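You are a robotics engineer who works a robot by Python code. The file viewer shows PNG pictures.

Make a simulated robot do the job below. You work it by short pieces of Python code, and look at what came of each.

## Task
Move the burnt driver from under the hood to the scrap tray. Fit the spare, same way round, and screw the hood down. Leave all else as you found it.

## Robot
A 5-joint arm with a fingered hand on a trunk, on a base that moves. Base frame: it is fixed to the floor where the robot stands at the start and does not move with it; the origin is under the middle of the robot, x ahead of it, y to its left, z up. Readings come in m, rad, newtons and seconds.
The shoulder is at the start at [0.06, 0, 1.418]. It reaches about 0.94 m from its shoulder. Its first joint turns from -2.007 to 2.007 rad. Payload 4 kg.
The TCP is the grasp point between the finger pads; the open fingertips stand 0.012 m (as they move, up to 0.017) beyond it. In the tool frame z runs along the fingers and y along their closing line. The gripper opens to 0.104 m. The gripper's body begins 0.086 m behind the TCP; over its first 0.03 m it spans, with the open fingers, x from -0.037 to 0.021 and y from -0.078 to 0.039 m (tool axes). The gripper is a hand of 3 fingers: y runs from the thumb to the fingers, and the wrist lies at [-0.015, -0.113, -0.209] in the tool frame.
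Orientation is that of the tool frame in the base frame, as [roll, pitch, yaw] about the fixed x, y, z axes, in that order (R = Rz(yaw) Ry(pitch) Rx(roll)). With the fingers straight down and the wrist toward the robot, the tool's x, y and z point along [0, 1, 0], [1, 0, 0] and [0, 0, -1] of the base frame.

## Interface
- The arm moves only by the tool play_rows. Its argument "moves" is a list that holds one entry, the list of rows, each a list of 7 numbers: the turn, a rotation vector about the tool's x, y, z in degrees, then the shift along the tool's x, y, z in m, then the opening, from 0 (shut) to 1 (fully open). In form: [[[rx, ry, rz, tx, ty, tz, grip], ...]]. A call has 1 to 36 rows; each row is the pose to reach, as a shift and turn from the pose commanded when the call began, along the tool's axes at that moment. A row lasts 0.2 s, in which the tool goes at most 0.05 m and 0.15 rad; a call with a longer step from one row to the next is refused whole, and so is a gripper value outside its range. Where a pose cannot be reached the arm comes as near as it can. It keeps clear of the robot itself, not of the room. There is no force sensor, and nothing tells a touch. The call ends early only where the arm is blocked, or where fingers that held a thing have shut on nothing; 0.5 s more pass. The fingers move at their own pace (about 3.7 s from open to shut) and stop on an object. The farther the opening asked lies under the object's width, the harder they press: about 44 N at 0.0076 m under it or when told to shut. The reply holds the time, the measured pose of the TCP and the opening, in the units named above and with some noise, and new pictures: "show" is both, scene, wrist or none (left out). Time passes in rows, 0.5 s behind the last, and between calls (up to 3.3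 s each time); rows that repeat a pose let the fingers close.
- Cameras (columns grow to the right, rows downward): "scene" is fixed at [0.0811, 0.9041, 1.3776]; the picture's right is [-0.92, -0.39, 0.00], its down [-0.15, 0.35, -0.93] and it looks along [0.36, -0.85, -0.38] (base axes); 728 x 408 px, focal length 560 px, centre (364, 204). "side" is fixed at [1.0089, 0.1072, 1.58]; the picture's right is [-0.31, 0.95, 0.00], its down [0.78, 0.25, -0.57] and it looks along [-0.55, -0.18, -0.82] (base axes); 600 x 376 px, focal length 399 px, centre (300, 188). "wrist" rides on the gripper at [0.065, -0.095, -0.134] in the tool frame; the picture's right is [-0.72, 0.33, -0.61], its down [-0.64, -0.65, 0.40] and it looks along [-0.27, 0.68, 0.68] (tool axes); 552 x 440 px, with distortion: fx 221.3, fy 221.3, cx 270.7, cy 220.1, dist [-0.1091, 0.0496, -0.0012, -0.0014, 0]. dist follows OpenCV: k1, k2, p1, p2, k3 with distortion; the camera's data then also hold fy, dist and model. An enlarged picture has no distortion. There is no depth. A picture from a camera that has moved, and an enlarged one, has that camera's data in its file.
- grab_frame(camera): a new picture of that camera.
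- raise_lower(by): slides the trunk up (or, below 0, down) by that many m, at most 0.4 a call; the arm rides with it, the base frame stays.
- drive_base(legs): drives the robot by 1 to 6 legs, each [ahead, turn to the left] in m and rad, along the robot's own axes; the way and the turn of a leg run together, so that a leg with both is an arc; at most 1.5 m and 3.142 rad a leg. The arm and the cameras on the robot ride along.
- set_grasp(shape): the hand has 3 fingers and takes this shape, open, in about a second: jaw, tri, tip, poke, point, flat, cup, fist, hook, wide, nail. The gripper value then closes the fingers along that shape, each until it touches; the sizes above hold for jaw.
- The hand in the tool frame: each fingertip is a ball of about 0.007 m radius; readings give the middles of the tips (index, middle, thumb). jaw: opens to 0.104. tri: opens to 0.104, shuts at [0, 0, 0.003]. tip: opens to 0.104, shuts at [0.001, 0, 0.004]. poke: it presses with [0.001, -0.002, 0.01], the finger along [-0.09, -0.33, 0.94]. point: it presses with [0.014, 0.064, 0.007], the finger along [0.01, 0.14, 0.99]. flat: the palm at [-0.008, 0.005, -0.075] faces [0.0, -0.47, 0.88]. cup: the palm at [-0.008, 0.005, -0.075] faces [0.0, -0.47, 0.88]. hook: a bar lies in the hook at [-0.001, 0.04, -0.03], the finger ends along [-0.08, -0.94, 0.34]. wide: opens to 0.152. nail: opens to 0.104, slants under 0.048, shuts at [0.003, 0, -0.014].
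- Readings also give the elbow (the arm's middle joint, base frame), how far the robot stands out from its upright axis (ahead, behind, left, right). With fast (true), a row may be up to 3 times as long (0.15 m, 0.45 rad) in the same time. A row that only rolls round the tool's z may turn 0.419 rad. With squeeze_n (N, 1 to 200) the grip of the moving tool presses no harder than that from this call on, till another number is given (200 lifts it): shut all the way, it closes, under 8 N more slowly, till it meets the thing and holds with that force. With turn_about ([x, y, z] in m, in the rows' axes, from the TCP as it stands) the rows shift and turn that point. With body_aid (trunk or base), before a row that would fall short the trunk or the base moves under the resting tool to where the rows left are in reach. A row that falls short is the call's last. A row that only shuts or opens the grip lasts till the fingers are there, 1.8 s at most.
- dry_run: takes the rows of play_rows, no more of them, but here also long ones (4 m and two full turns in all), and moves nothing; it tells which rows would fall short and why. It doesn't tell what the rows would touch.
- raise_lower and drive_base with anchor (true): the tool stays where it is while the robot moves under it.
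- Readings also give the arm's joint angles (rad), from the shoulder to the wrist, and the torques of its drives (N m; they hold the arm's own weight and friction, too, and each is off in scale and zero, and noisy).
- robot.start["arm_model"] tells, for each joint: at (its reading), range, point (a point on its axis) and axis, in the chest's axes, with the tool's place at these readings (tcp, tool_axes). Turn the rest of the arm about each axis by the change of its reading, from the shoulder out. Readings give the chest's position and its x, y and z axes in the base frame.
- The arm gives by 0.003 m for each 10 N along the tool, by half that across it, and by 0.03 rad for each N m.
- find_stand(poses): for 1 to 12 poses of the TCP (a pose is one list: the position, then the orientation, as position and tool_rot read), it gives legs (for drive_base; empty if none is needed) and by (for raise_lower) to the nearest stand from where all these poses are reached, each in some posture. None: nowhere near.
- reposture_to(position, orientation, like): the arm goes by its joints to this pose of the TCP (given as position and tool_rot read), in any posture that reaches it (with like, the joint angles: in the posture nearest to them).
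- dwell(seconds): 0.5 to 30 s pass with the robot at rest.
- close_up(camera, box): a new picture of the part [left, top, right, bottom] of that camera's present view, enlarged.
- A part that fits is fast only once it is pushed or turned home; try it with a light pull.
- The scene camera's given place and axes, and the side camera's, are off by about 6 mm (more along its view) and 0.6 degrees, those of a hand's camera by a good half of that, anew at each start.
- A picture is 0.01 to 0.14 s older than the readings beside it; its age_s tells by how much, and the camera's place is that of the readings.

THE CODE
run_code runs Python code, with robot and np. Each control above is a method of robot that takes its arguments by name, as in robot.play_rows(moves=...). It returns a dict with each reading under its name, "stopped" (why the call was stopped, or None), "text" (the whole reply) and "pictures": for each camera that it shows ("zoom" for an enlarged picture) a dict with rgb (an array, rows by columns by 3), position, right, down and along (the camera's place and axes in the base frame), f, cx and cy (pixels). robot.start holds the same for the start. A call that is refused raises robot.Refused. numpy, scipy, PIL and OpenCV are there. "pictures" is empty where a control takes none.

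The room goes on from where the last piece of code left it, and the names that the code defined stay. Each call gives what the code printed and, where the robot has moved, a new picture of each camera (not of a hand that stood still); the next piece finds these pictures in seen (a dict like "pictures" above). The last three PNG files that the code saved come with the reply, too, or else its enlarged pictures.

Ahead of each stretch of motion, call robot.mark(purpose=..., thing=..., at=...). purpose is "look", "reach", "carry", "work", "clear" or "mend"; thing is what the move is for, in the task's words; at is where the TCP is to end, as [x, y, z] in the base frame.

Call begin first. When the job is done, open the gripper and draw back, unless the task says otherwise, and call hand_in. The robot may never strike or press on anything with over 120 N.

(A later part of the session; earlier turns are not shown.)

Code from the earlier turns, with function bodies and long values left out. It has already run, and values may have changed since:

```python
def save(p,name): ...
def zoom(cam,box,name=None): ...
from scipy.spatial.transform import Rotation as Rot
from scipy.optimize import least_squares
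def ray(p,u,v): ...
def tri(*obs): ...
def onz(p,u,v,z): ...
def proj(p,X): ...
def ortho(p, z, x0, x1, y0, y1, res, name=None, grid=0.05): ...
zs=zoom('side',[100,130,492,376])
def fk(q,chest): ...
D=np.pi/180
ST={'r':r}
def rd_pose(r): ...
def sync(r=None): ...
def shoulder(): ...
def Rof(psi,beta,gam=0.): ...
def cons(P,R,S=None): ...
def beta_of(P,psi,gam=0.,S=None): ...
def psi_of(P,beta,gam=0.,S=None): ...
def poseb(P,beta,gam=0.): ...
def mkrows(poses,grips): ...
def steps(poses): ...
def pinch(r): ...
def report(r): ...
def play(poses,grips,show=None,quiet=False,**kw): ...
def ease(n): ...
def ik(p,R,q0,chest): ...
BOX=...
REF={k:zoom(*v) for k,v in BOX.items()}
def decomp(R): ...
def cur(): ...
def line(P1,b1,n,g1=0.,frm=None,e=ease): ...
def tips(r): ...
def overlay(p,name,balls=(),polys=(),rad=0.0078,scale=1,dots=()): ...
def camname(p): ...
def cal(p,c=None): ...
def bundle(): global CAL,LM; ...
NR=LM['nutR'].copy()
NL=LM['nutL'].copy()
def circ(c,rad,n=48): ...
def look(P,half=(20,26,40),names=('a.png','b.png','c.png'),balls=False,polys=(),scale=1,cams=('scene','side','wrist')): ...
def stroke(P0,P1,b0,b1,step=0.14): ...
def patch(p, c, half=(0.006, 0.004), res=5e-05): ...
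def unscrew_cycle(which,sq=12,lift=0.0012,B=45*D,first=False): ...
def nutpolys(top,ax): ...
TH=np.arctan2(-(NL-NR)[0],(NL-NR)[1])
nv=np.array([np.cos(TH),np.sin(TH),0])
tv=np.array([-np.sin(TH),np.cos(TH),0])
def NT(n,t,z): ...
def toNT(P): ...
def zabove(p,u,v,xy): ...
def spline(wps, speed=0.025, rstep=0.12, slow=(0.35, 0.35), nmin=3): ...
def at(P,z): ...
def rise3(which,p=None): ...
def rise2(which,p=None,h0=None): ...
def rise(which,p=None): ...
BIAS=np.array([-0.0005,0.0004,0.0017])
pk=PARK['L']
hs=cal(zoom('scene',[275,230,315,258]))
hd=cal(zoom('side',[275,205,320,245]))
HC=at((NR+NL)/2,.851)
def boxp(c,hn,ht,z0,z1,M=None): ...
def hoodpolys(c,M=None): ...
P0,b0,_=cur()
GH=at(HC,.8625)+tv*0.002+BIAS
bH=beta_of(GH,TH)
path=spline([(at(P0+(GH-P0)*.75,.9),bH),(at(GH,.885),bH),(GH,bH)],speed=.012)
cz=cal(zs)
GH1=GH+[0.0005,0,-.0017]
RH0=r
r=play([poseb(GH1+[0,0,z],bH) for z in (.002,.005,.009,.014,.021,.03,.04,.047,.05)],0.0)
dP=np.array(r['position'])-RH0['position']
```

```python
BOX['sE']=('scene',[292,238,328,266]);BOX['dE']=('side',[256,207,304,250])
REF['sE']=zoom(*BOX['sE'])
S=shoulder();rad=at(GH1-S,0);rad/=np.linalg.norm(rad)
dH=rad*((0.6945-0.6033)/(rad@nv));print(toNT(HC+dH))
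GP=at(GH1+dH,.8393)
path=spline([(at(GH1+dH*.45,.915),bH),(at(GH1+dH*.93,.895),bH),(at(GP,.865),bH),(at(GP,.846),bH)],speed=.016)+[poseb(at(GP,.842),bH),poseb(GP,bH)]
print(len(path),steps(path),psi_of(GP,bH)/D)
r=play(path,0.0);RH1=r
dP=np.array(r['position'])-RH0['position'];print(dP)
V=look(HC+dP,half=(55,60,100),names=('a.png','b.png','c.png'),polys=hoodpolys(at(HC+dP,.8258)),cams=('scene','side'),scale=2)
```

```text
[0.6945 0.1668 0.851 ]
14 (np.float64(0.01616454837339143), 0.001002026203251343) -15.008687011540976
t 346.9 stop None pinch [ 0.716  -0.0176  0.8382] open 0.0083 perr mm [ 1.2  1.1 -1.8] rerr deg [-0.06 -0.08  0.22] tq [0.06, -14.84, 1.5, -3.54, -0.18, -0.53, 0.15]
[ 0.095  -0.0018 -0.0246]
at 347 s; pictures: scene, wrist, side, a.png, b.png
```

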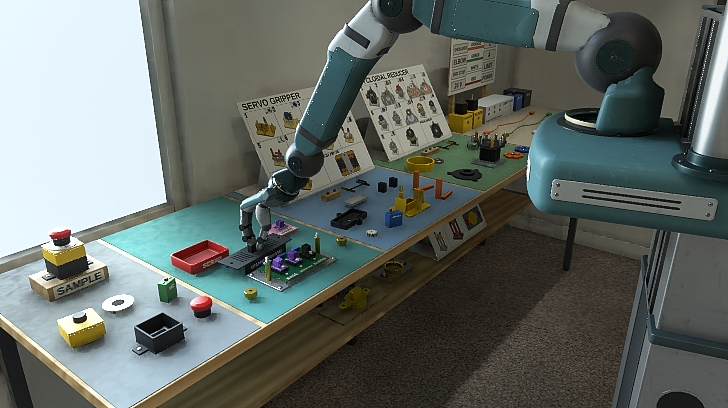

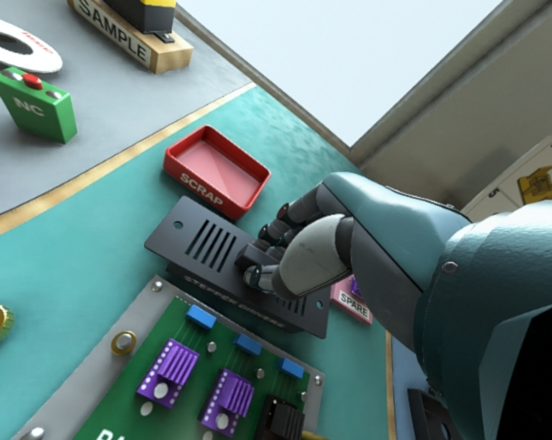

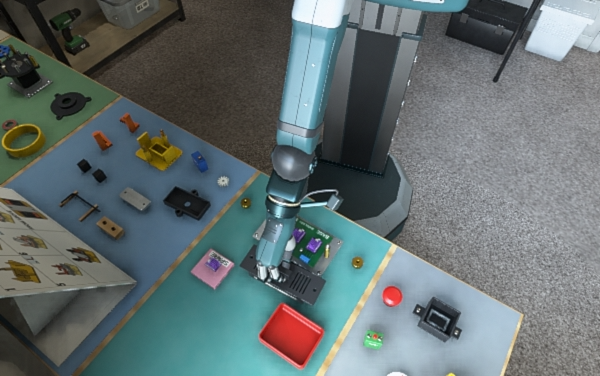

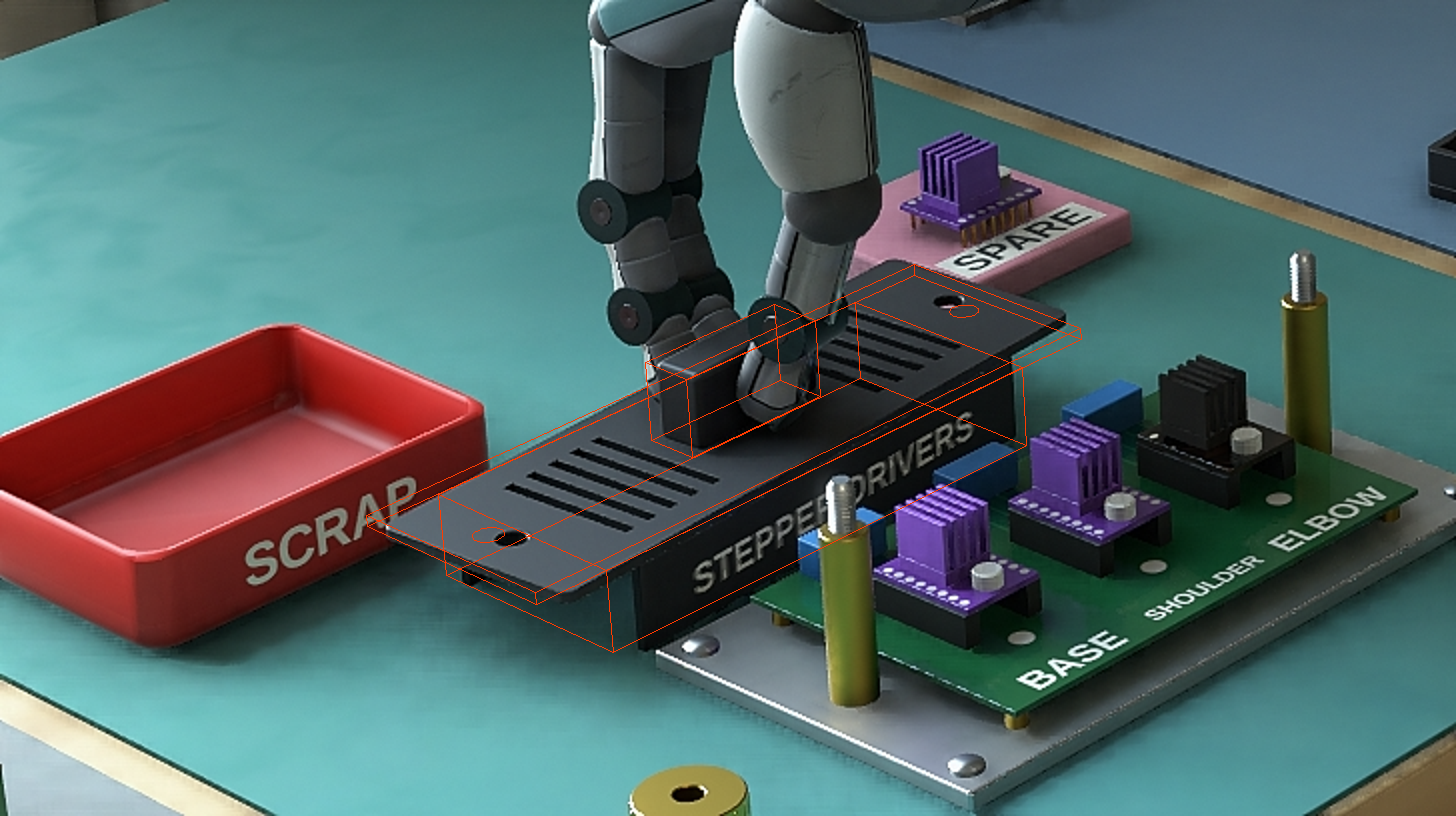

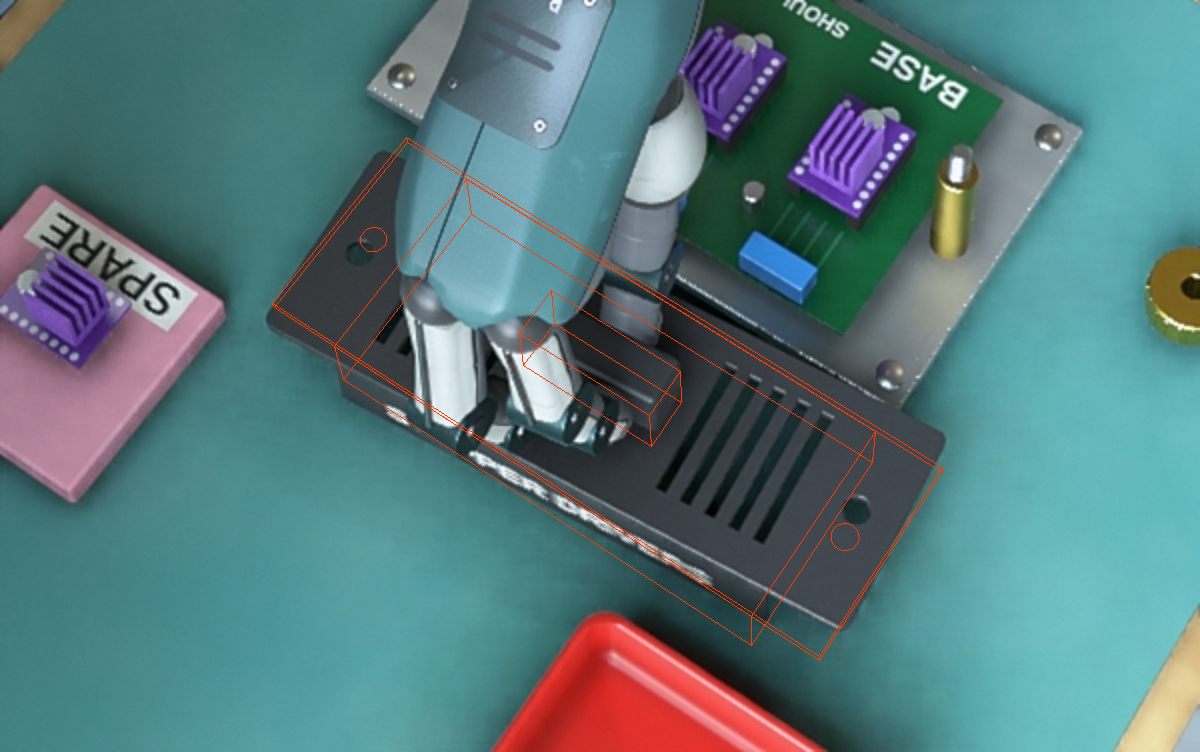

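```python
hl=tri((V['scene'],511/2,538/2),(V['side'],857/2,509/2));hr=tri((V['scene'],949/2,301/2),(V['side'],360/2,251/2));print(toNT(hl[0]),hl[1],toNT(hr[0]),hr[1],r['fingertips'])
WB=cal(zoom('wrist',[125,330,315,440]));overlay(WB,'c.png',scale=2)
sB=cal(zoom('scene',[268,243,318,279]));overlay(sB,'a.png',scale=2)
dB=cal(zoom('side',[290,225,335,262]));overlay(dB,'b.png',scale=2)
```

```text
[0.6881 0.2414 0.8271] [-0.0002 -0.0002  0.0001] [0.7005 0.094  0.827 ] [-0.0002 -0.0002  0.0001] [[0.0074, 0.01, 0.0035], [-0.011, 0.0123, 0.0038], [-0.0014, -0.0115, 0.0029]]
at 347 s; pictures: c.png, a.png, b.png
```

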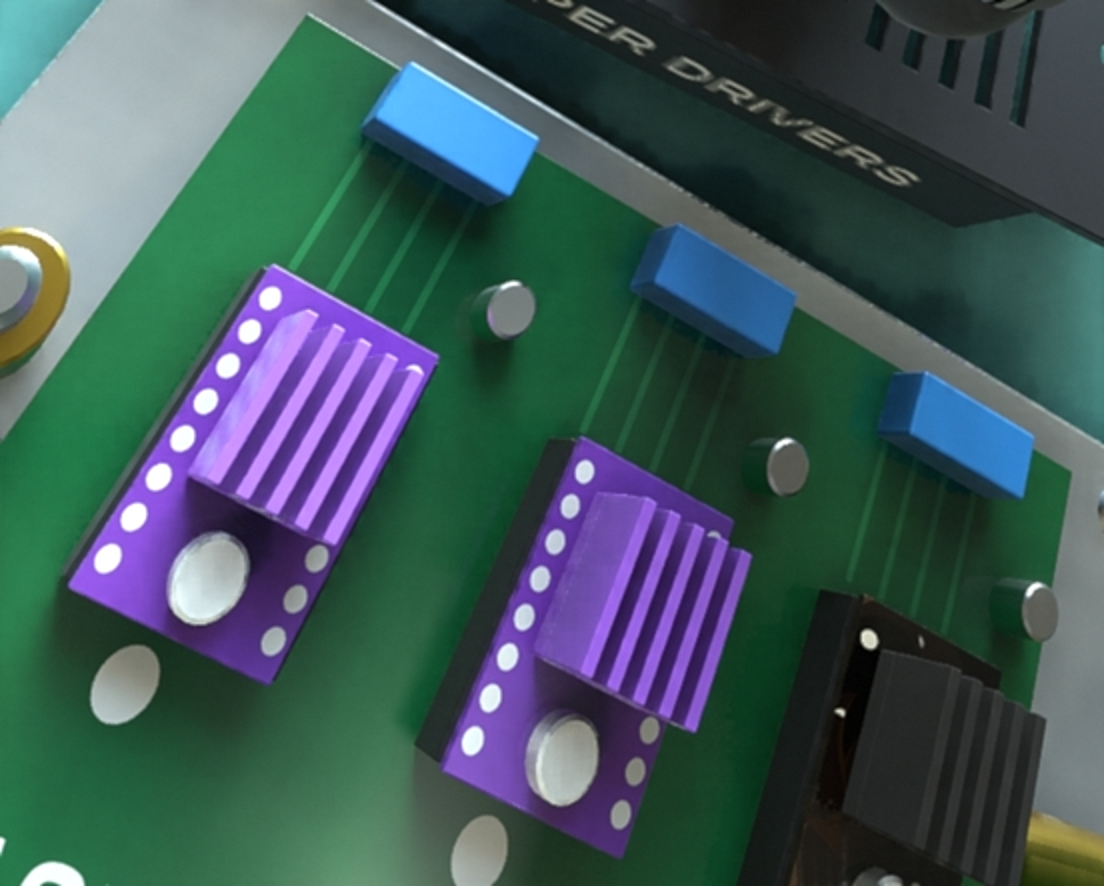

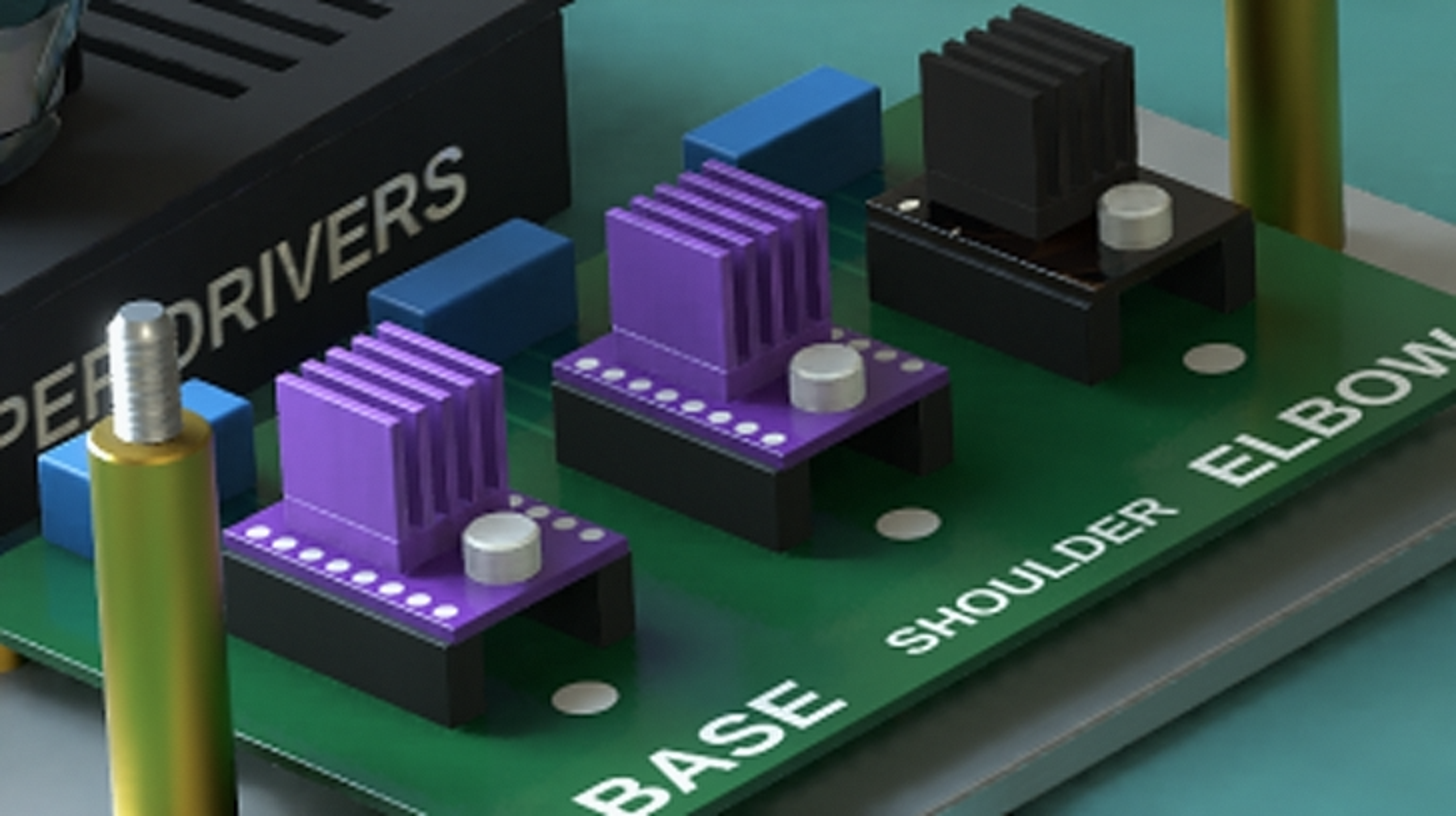

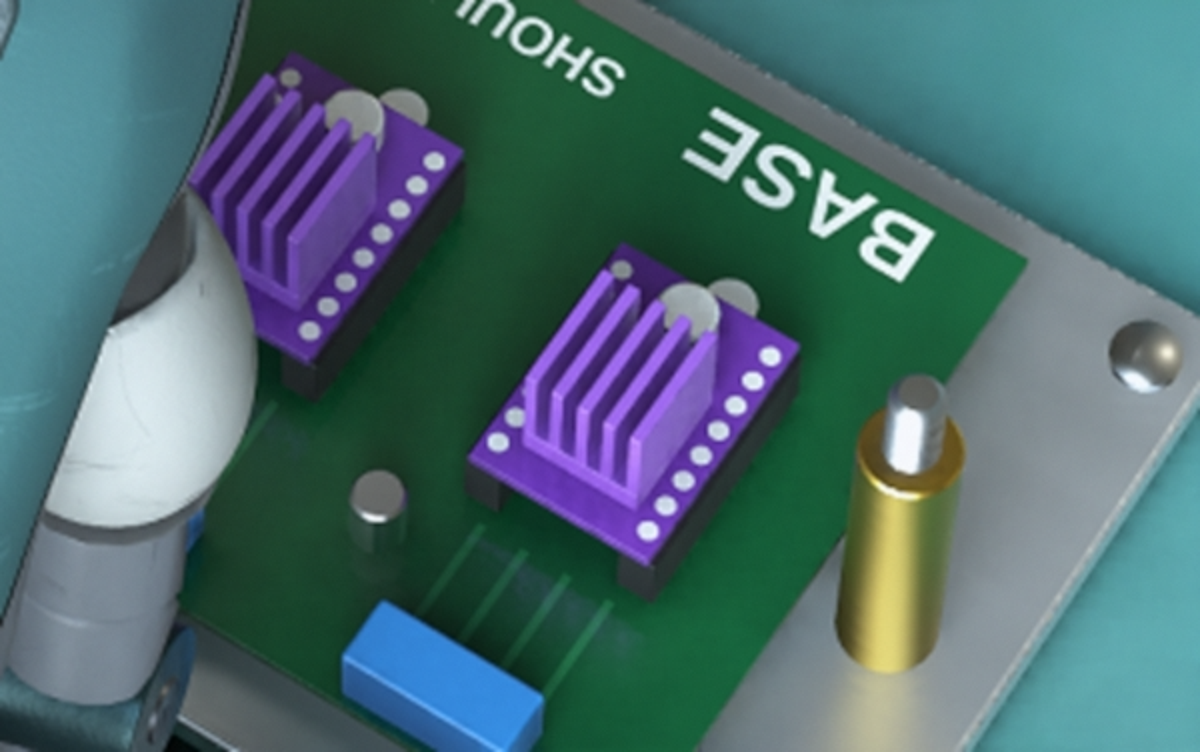

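```python
M_={'B_nl':((446,611),(770,356),(107.5,558)),'B_fl':((258,532),(648,531),(270,298)),'B_nr':((592,535),(621,269),(273.5,640)),
'hs_nl':((391,425),(716,337),(207,483)),'hs_fl':((276,378),(639,444),(308,309)),'hs_nr':((502,368),(604,268),(333,545)),'hs_fr':((388,320),(525,377),(423,374)),
'pc_nl':((453,630),(800,345),(70,587)),'pc_fl':((224,534),(653,558),(274,265)),'pc_nr':((629,538),(624,242),(272,684)),'pot':((502,533),(690,310),(209,578)),
'S_nl':((773,439),(434,161),(472.5,740)),'S_fl':((587,364),(309.5,331),(584.5,472)),'S_nr':((912,366),(290,78),(620.5,815)),
'E_fl':((909,205),None,(869.5,638.5)),'studL':((143,311),(920,391),None)}
for k,o in M_.items():
    ob=[(p,uv[0]/2,uv[1]/2) for p,uv in zip((sB,dB,WB),o) if uv]
    X,e=tri(*ob[:2]);print(k,np.round((toNT(X)-toNT(at(HC,0)))*1e3,1),np.round(e*1e3,2), (np.round((proj(WB,X)*2-o[2])/2/WB['f']*((X-WB['position'])@WB['along'])*1e3,2) if o[2] else ''))
```

```text
B_nl [-12.1  50.8 824.2] [-0.02 -0.02  0.01] [-0.21  0.06]
B_fl [ 12.1  50.9 824.2] [-0.05 -0.05  0.03] [-0.43 -0.04]
B_nr [-12.1  32.4 824.2] [-0.06 -0.06  0.04] [-0.29  0.05]
hs_nl [ -3.8  48.6 839.4] [ 0.01  0.01 -0.01] [-0.24 -0.57]
hs_fl [ 10.9  48.6 839.4] [-0.06 -0.06  0.04] [-0.39  0.11]
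hs_nr [ -4.1  34.8 839.7] [-0.03 -0.03  0.02] [-0.21  0.04]
hs_fr [ 10.9  34.7 839.6] [ 0.02  0.02 -0.01] [-0.22 -0.02]
pc_nl [-15.   52.7 824.1] [-0.02 -0.02  0.01] [-0.51 -0.13]
pc_fl [ 14.3  53.  824.1] [-0.05 -0.06  0.03] [-1.21  0.29]
pc_nr [-15.1  30.8 824.1] [ 0.02  0.02 -0.01] [-0.72  0.11]
pot [-10.4  41.9 827.8] [-0.03 -0.03  0.02] [-0.54  0.31]
S_nl [-12.1   8.9 824.2] [-0.07 -0.07  0.05] [-0.29 -0.25]
S_fl [ 12.    9.  824.1] [-0.06 -0.06  0.04] [-0.54 -0.3 ]
S_nr [-12.1  -9.5 824.2] [-0.04 -0.04  0.03] [-0.41 -0.55]
E_fl [ 11.2 -34.  824. ] [-0.28 -0.27  0.18] [-0.28 -0.4 ]
studL [ -0.2  73.8 860.1] [ 0.  0. -0.]
at 347 s; pictures: none, as the robot has not moved
```

```python
SK=at(HC,.8241)-tv*.0423   # PCB top centre of a seated ELBOW driver
def drvpolys(c,M=None,pins=False):
    M=np.stack([nv,tv,[0,0,1.]],1) if M is None else M
    L=boxp(c,.0148,.011,-.0016,0,M)+boxp(c+M[:,0]*.0035,.0075,.007,0,.0154,M)+[c+circ([-.0104,0,.0037],.0035)@M.T]
    if pins:L+=[c+np.array([[x,y,-.0016],[x,y,-.0076]])@M.T for x in np.linspace(-.0121,.0121,8) for y in(-.0092,.0092)]
    return L
P0=at(GP,.838)
r=play([poseb(P0,bH)]*2,0.0)
robot.mark(purpose='clear',thing='hood',at=list(map(float,at(P0,.885))))
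GE=at(SK+nv*.0035,.8352);bE=beta_of(GE,TH);print(bE/D)
path=[poseb(P0,bH)]+spline([(at(P0,.862),bH),(at(P0+(GE-P0)*.25,.888),bH)],speed=.016)
r=play(path,[0.028]+list(np.linspace(.03,.055,len(path)-1)))
robot.mark(purpose='reach',thing='burnt driver (ELBOW)',at=list(map(float,poseb(GE,bE)[0])))
r=robot.set_grasp(shape='tip');ST['r']=r
path=spline([(at(P0+(GE-P0)*.8,.888),bE),(at(GE+BIAS,.872),bE),(at(GE+BIAS,.853),bE)],speed=.0095)
r=play(path,list(np.linspace(.098,.024,len(path))));print(len(path),r['fingertips'],toNT(pinch(r))-toNT(GE))
V=look(GE+[0,0,.005],balls=True,polys=drvpolys(SK))
```

```text
t 347.4 stop None pinch [ 0.7155 -0.0172  0.8382] open 0.0084 perr mm [ 1.3  1.  -0.7] rerr deg [-0.06 -0.08  0.23] tq [0.01, -13.44, 1.36, -3.52, -0.17, -0.32, 0.12]
5.153297564822974
t 350.3 stop None pinch [ 0.6912 -0.0279  0.8875] open 0.0531 perr mm [ 1.4  1.2 -0.7] rerr deg [-0.15 -0.4   0.18] tq [-0.15, -13.29, 1.02, -3.9, -0.18, -0.49, 0.1]
t 355.0 stop None pinch [ 0.613  -0.0618  0.8519] open 0.0238 perr mm [ 2.2  0.1 -1.3] rerr deg [-0.14 -0.29  0.2 ] tq [-0.13, -12.98, 1.03, -2.46, -0.13, -0.59, 0.23]
14 [[0.0005, 0.0172, 0.0037], [-0.0087, -0.0037, -0.0467], [-0.0003, -0.02, 0.0028]] [0.0006 0.0004 0.0167]
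at 355 s; pictures: scene, wrist, side, a.png, b.png, c.png
```

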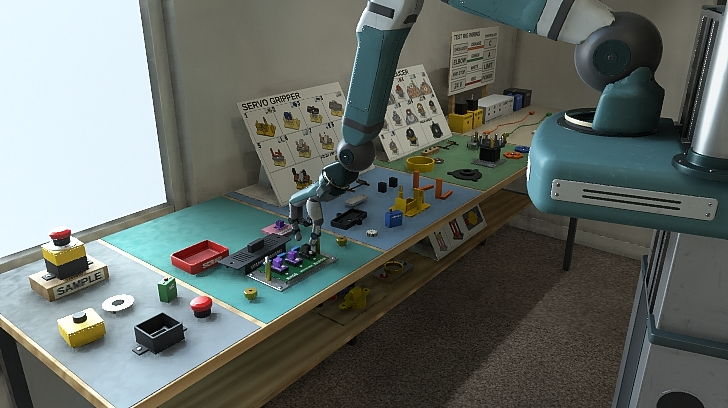

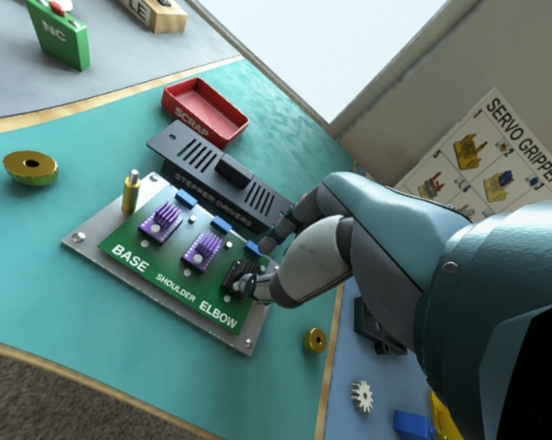

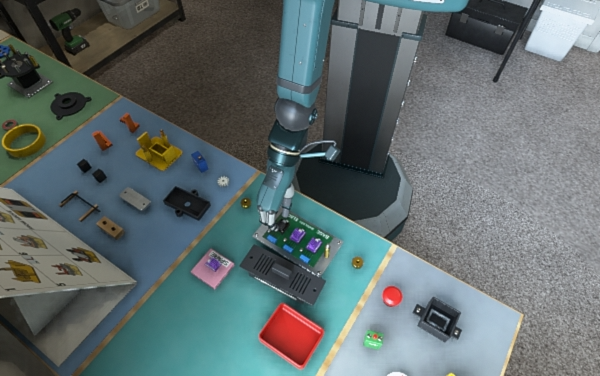

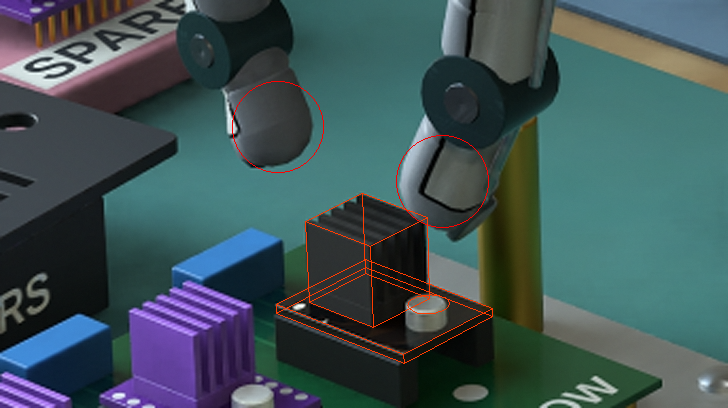

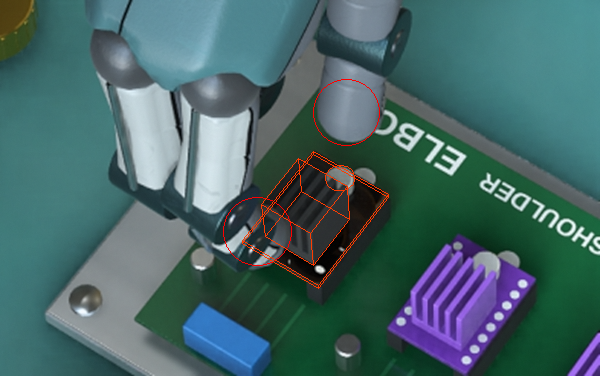

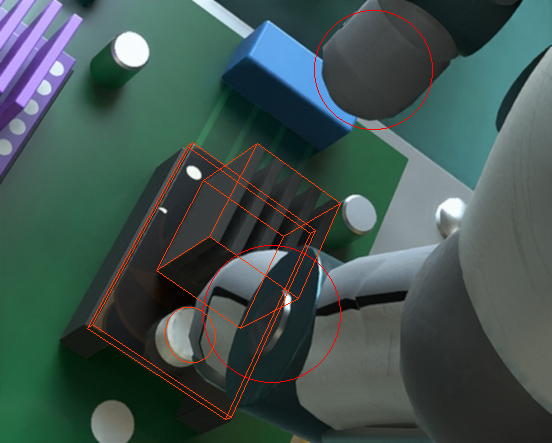

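```python
sP=cal(zoom('scene',[265,214,297,240]));dP_=cal(zoom('side',[196,250,232,280]))
GE1=GE+[-.001,.0002,.0012]
r=play([poseb(at(GE1,z),bE) for z in (.849,.843,.8385,GE1[2],GE1[2])],[.024]*5);print(toNT(pinch(r))-toNT(GE))
r=play([poseb(GE1,bE)]*2,0.0,squeeze_n=22);print(r['fingertips'],toNT(pinch(r))-toNT(GE));RE0=r
V=look(GE,balls=True,polys=drvpolys(SK))
```

```text
t 356.1 stop None pinch [ 0.6128 -0.0614  0.8345] open 0.0223 perr mm [ 1.9  1.  -2.3] rerr deg [-0.14 -0.29  0.22] tq [0.24, -12.77, 1.31, -2.12, -0.18, -0.65, 0.19]
[ 0.0004  0.0007 -0.0007]
t 357.8 stop None pinch [ 0.6116 -0.0599  0.835 ] open 0.0061 perr mm [ 2.7  0.1 -1.2] rerr deg [-0.07 -0.25  0.06] tq [0.18, -11.46, 1.44, -0.17, -0.14, -0.06, 0.07]
[[0.0028, 0.0088, 0.0044], [-0.0096, -0.004, -0.0556], [0.0005, -0.0154, 0.003]] [-0.0012  0.0018 -0.0002]
at 358 s; pictures: scene, wrist, side, a.png, b.png, c.png
```

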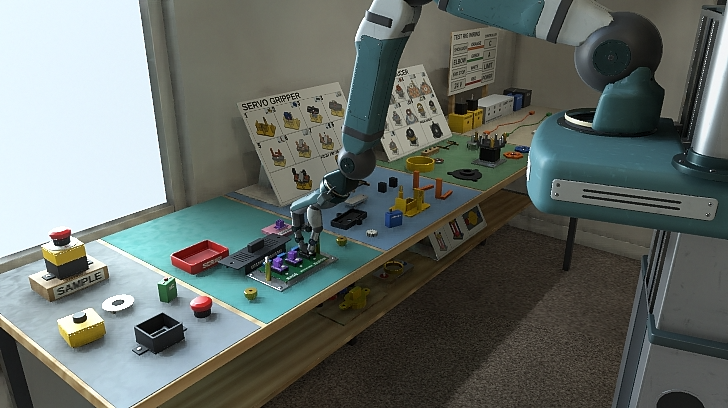

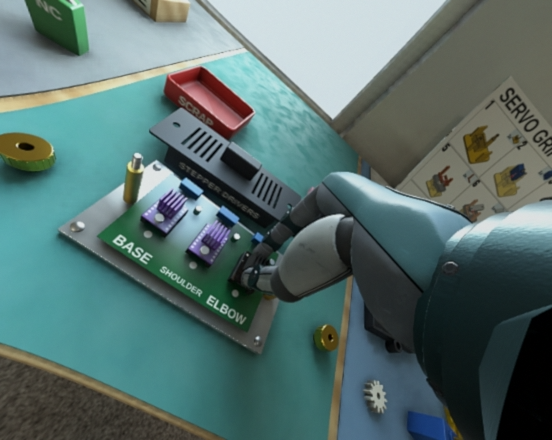

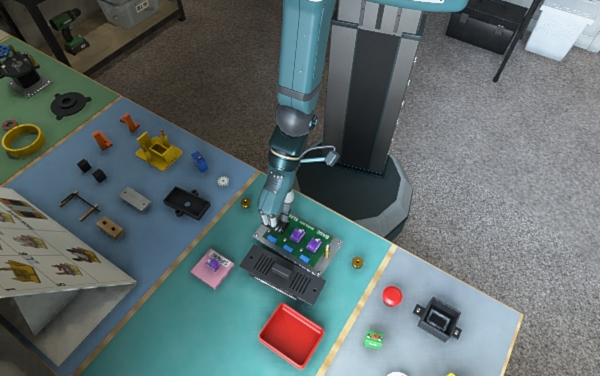

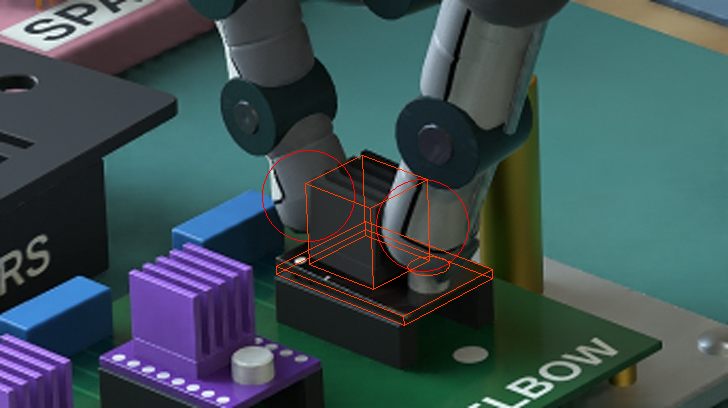

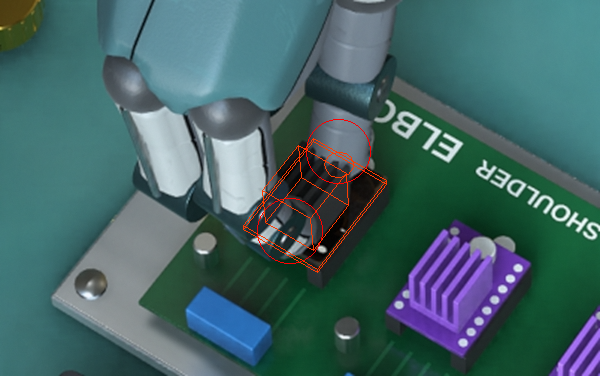

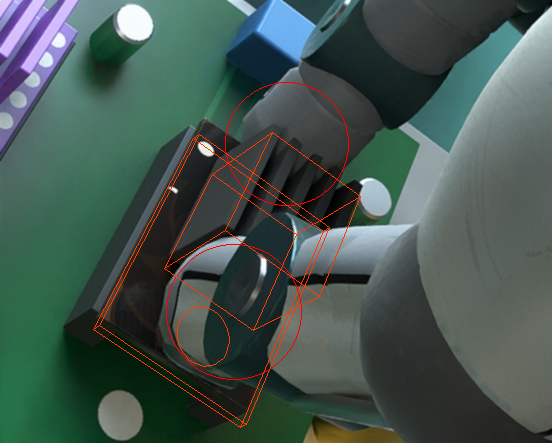

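```python
robot.mark(purpose='work',thing='burnt driver: pull out of its socket',at=list(map(float,poseb(GE1+[0,0,.026],bE)[0])))
r=play([poseb(GE1+[0,0,z],bE) for z in (.0015,.0035,.006,.009,.012,.016,.021,.026)],0.0);print(r['fingertips'])
V=look(GE+[0,0,.008],half=(26,30,55),polys=drvpolys(SK+np.array(r['position'])-RE0['position'],pins=True))
```

```text
t 359.9 stop None pinch [ 0.6114 -0.0618  0.8616] open 0.0064 perr mm [ 1.8  0.  -0.8] rerr deg [-0.05 -0.2   0.24] tq [0.33, -12.54, 1.2, -2.31, -0.14, -0.5, 0.19]
[[0.0005, 0.0101, 0.0038], [-0.0089, -0.0022, -0.0591], [-0.0001, -0.0144, 0.0031]]
at 360 s; pictures: scene, wrist, side, a.png, b.png, c.png
```

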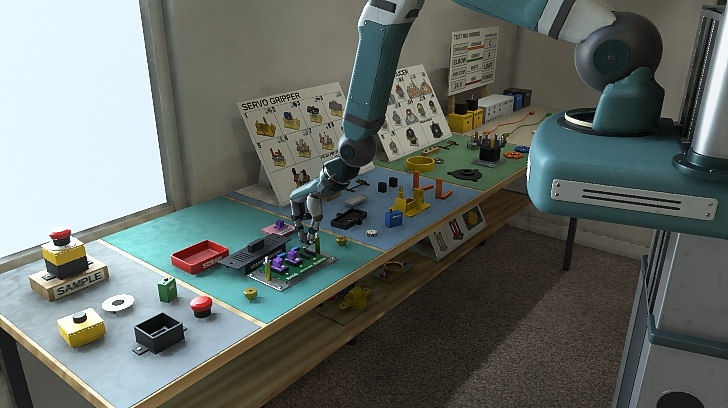

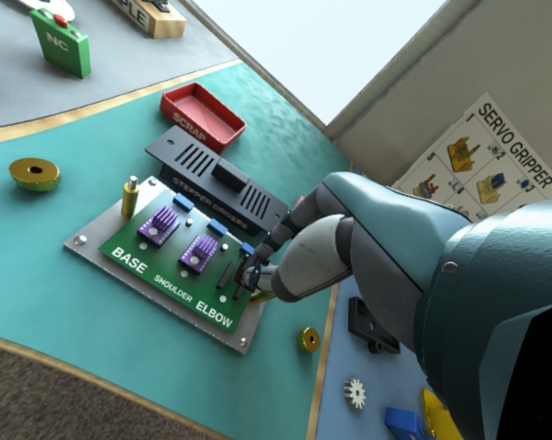

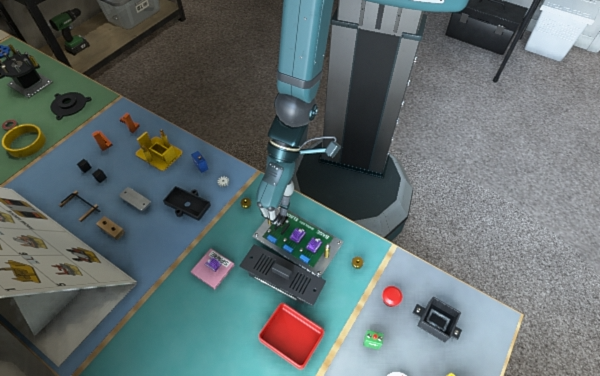

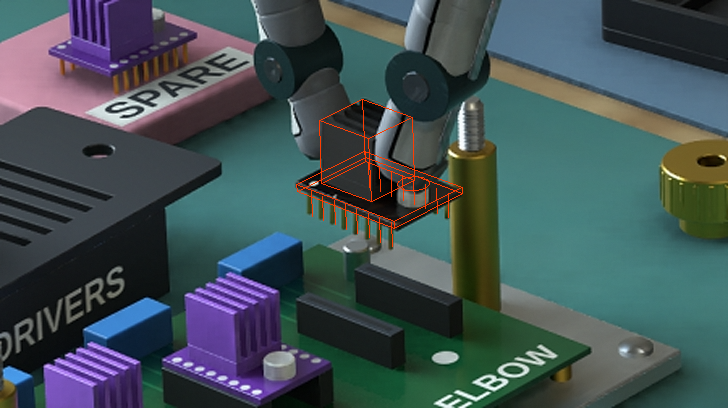

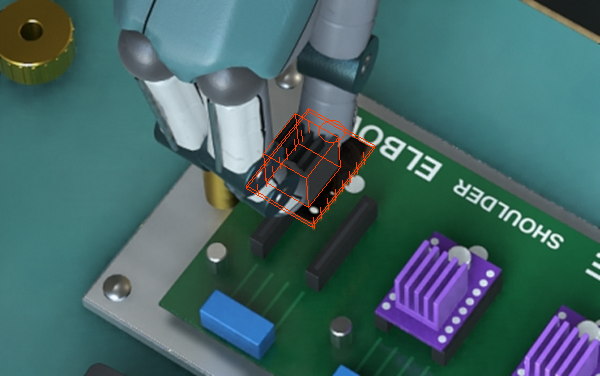

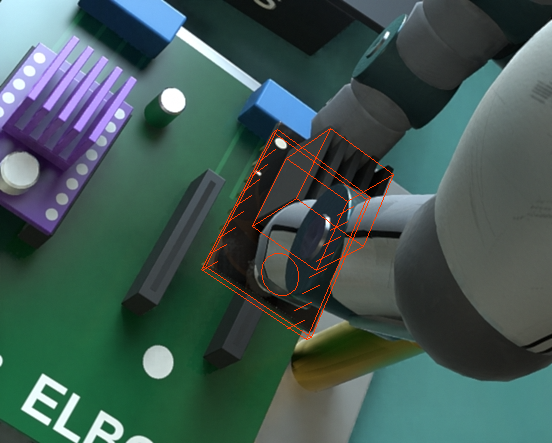

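```python
wS=cal(zoom('wrist',[208,250,258,306]));sS=cal(zoom('scene',[298,247,322,265]));overlay(wS,'d.png',scale=2)
TR=NT(.777,.247,.8245)
robot.mark(purpose='carry',thing='burnt driver to the scrap tray',at=list(map(float,poseb(TR,bE)[0])))
P0=cur()[0]
path=spline([(at(P0+(TR-P0)*.08,.88),bE),(at(P0+(TR-P0)*.45,.893),bE),(at(P0+(TR-P0)*.9,.875),bE),(at(TR,.848),bE),(at(TR,.829),bE)],speed=.022)+[poseb(at(TR,.826),bE),poseb(TR,bE)]
print(len(path),steps(path),robot.dry_run(moves=[mkrows(path,0.)])['text'][:60])
r=play(path,0.0)
V=look(TR-[0,0,.005],half=(36,45,70),names=('a.png','b.png',None),cams=('scene','side'))
```

```text
17 (np.float64(0.021707071517853508), 0.017413496371012836) every row is in reach
fingertips at the last pose, as now be
t 363.6 stop None pinch [0.8166 0.033  0.8259] open 0.0064 perr mm [2.7 0.  1. ] rerr deg [ 0.06 -0.04 -0.21] tq [0.48, -15.63, 1.15, -5.36, -0.17, -0.38, 0.12]
at 364 s; pictures: scene, wrist, side, d.png, a.png, b.png
```

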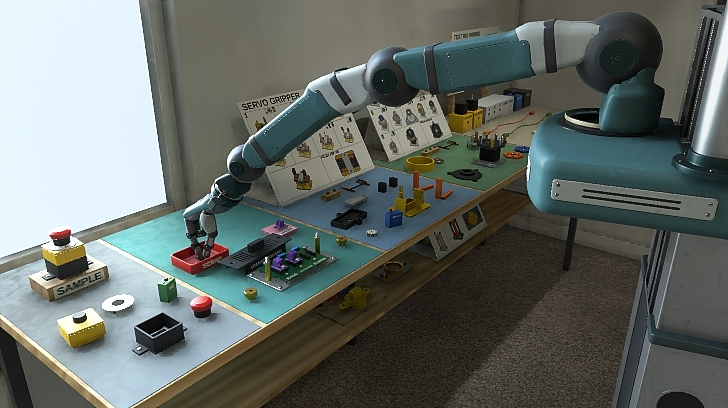

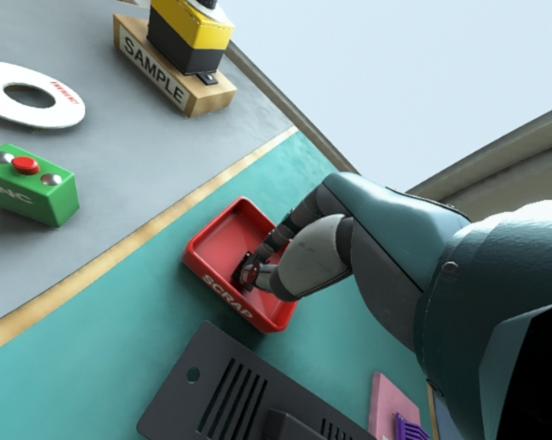

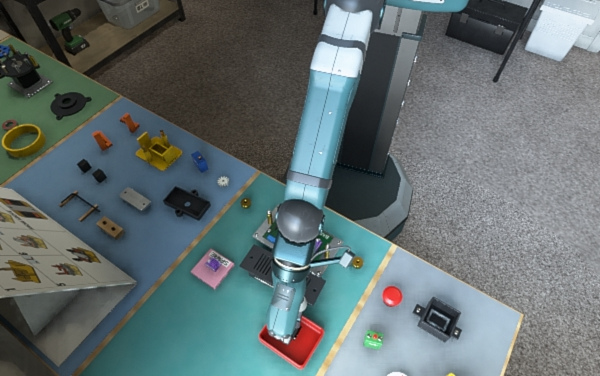

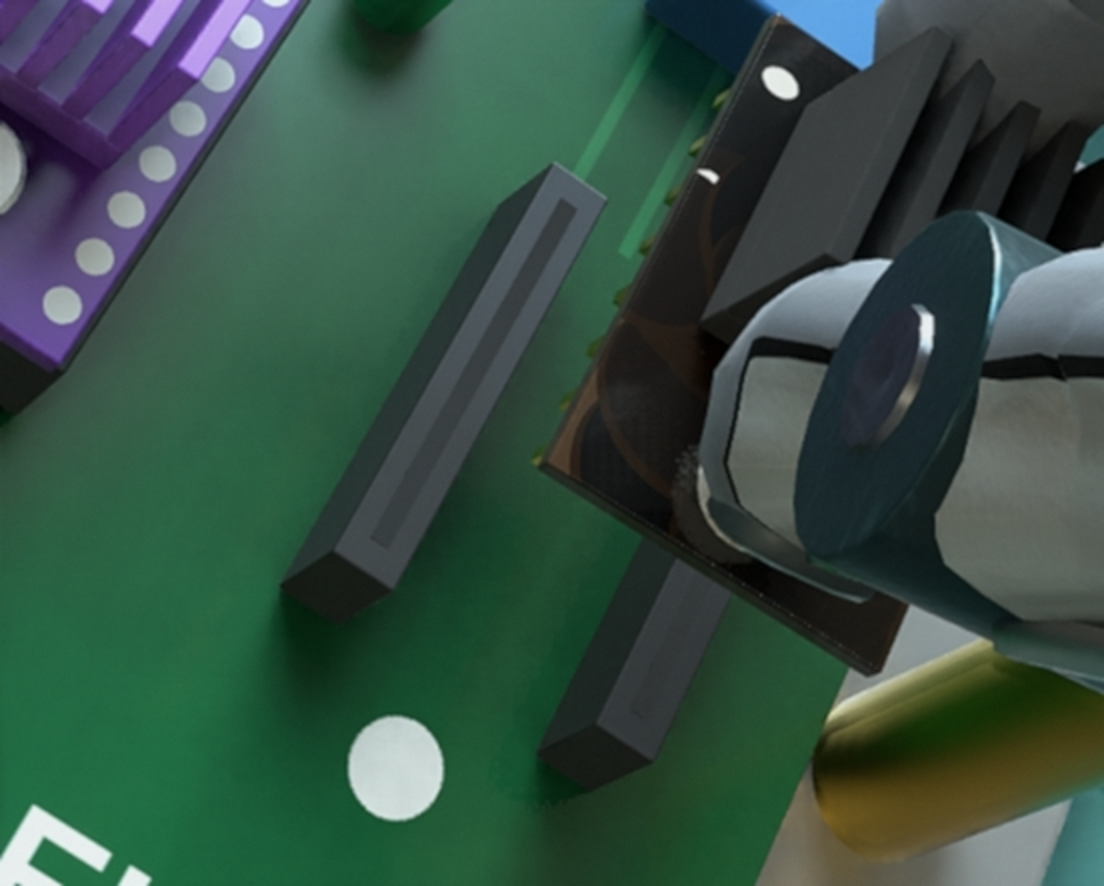

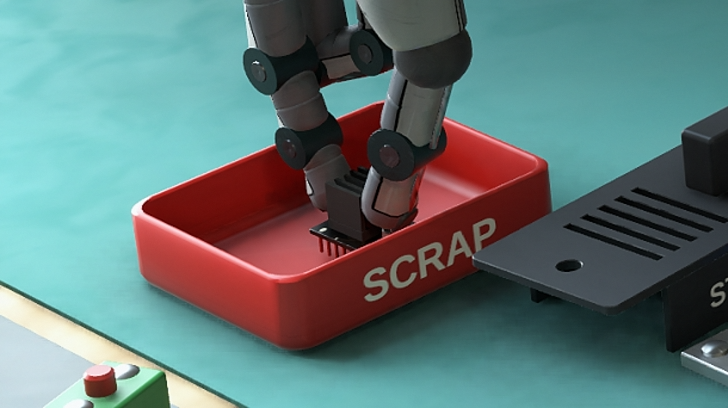

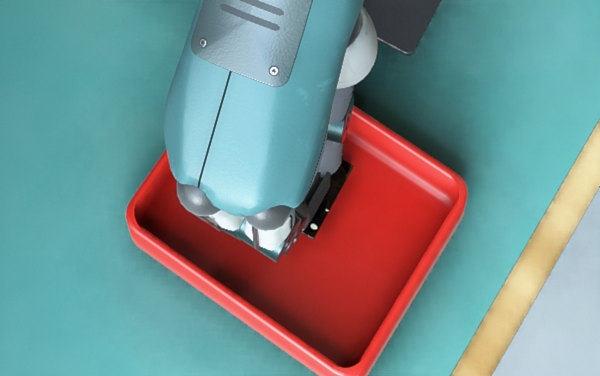

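```python
def Mz(yaw):return Rot.from_rotvec([0,0,yaw]).as_matrix()
overlay(sP,'a.png',scale=2);overlay(dP_,'b.png',scale=2)
```

```text
at 364 s; pictures: a.png, b.png
```

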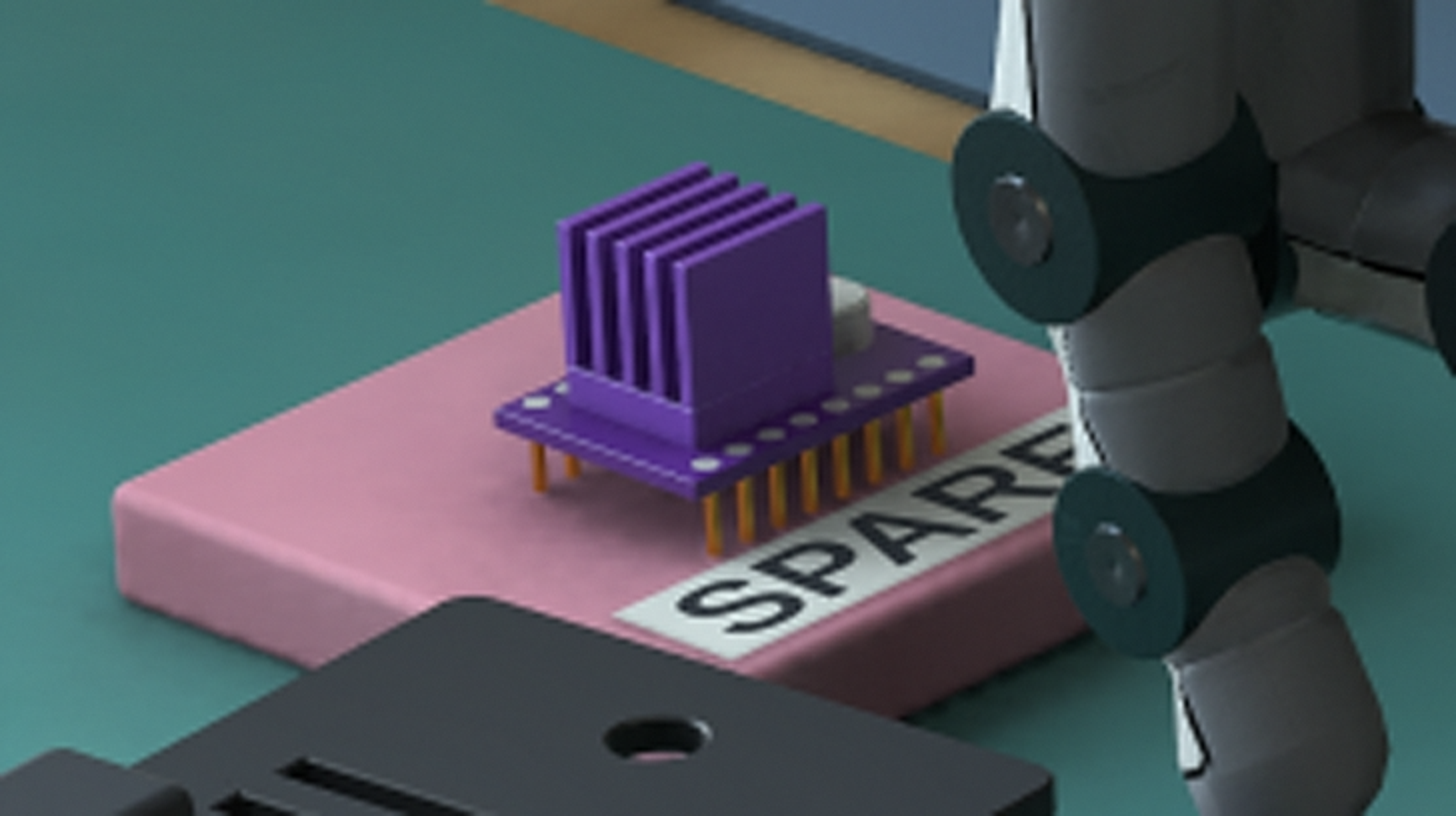

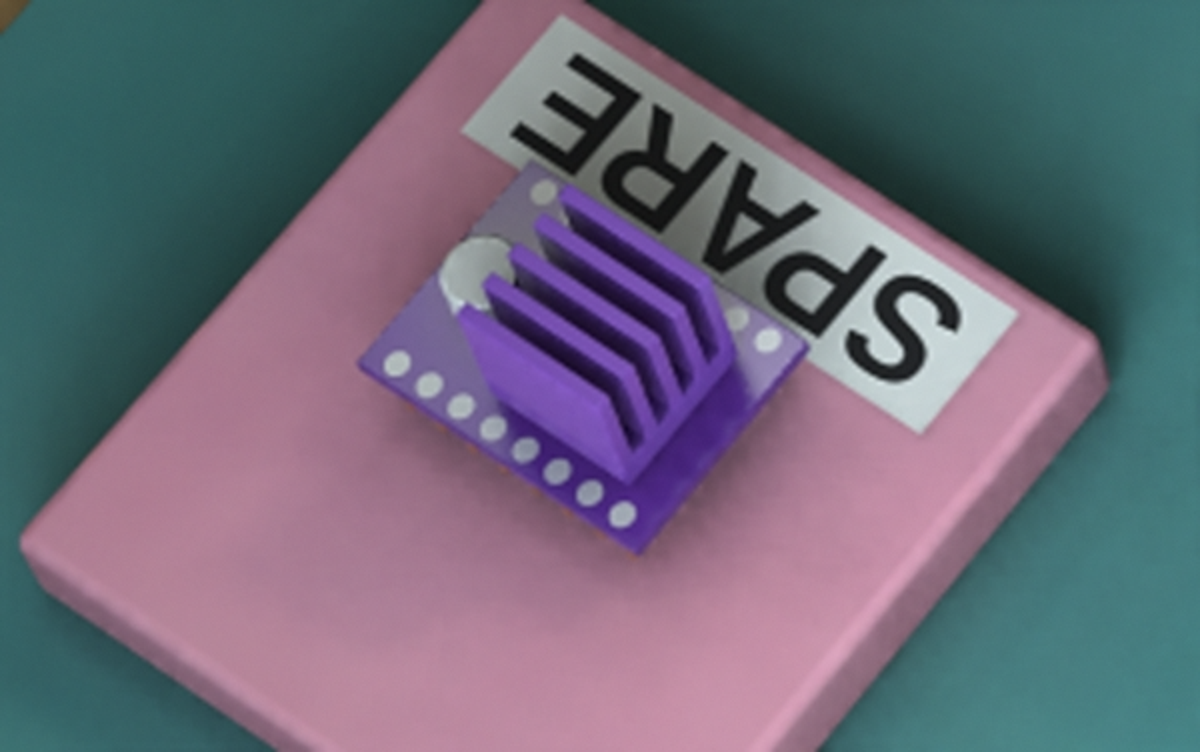

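```python
def fitpose(obs,c0,M0,sc=2,upright=False):
    def un(v):return v[:3],Rot.from_rotvec(v[3:]*([0,0,1] if upright else 1)).as_matrix()@M0
    def res(v):
        c,M=un(v);o=[]
        for p,m,u,w in obs:
            X=c+M@(np.array(m)*1e-3);o+=list((proj(p,X)-np.array([u,w])/sc)/p['f']*((X-p['position'])@p['along'])*1e3)
        return np.array(o)
    s=least_squares(res,np.r_[c0,0,0,0],x_scale=[1e-3]*3+[.05]*3);c,M=un(s.x)
    print('res',np.round(s.fun,2));print('c',c,'NT',toNT(c),'yaw-TH',round((np.arctan2(M[1,0],M[0,0])-TH)/D,2),'up (n,t) deg',np.round(np.arcsin(toNT(M[:,2])[:2])/D,1))
    return c,M
cS,MS=fitpose([(sP,(12.1,9.2,.1),705,465),(dP_,(12.1,9.2,.1),767,340),(sP,(-12.1,9.2,.1),932,361),(dP_,(-12.1,9.2,.1),543,192),(sP,(12.1,-9.2,.1),537,402),(dP_,(12.1,-9.2,.1),622,514),(dP_,(-12.1,-9.2,.1),397,363),(sP,(-4,7,15.4),825,206),(sP,(11,-7,15.4),557,221)],np.array([.735,-.165,.82]),Mz(TH+90*D))
print('pin tip',zabove(sP,715,555,cS+MS@[.0121,.0092,0]))
yawS=np.arctan2(MS[1,0],MS[0,0]);GS=cS+MS@[.0035,0,.0116]
bS=beta_of(GS,yawS-90*D);print(GS,bS/D,'final psi on pad',psi_of(GS,bE)/D,'turn',(psi_of(GS,bE)-yawS)/D)
P0=TR-[0,0,.003]
r=play([poseb(P0,bE)]*2,0.0)
robot.mark(purpose='clear',thing='burnt driver in the scrap tray',at=list(map(float,at(P0,.86))))
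play([poseb(P0,bE)],0.023,quiet=True)
robot.mark(purpose='reach',thing='spare driver',at=list(map(float,poseb(GS,bS)[0])))
GS1=GS+[-.0008,.0002,.0012]
path=spline([(at(P0,.845),bE),(at(P0+(GS1-P0)*.2,.868),bE),(at(P0+(GS1-P0)*.8,.868),bS),(at(GS1,.848),bS)],speed=.024)
r=play(path,0.023);print(toNT(pinch(r))-toNT(GS))
V=look(GS+[0,0,.004],balls=True,polys=drvpolys(cS,MS,True))
```

```text
res [ 0.18 -0.12  0.13  0.29  0.16 -0.22  0.13  0.14  0.16 -0.11  0.05  0.27  0.04  0.1   0.2  -0.1   0.03  0.08]
c [ 0.7361 -0.1662  0.8192] NT [0.7538 0.0349 0.8192] yaw-TH 89.83 up (n,t) deg [0.  0.6]
pin tip [ 0.6843 -0.1779  0.7612]
[ 0.7371 -0.1628  0.8307] 0.5350233772507895 final psi on pad -22.032048964541776 turn -96.48522368793763
t 364.1 stop None pinch [0.8168 0.0329 0.8257] open 0.0064 perr mm [ 2.9 -0.1  3.8] rerr deg [ 0.06 -0.04 -0.2 ] tq [0.05, -12.79, 1.5, -3.0, -0.12, -0.13, 0.1]
t 368.5 stop None pinch [ 0.7357 -0.1627  0.8465] open 0.0228 perr mm [-0.7  0.7 -1.6] rerr deg [ 0.05 -0.17  0.06] tq [0.08, -15.07, 1.17, -4.7, -0.13, -0.46, 0.12]
[-0.0013 -0.0003  0.0158]
at 369 s; pictures: scene, wrist, side, a.png, b.png, c.png
```

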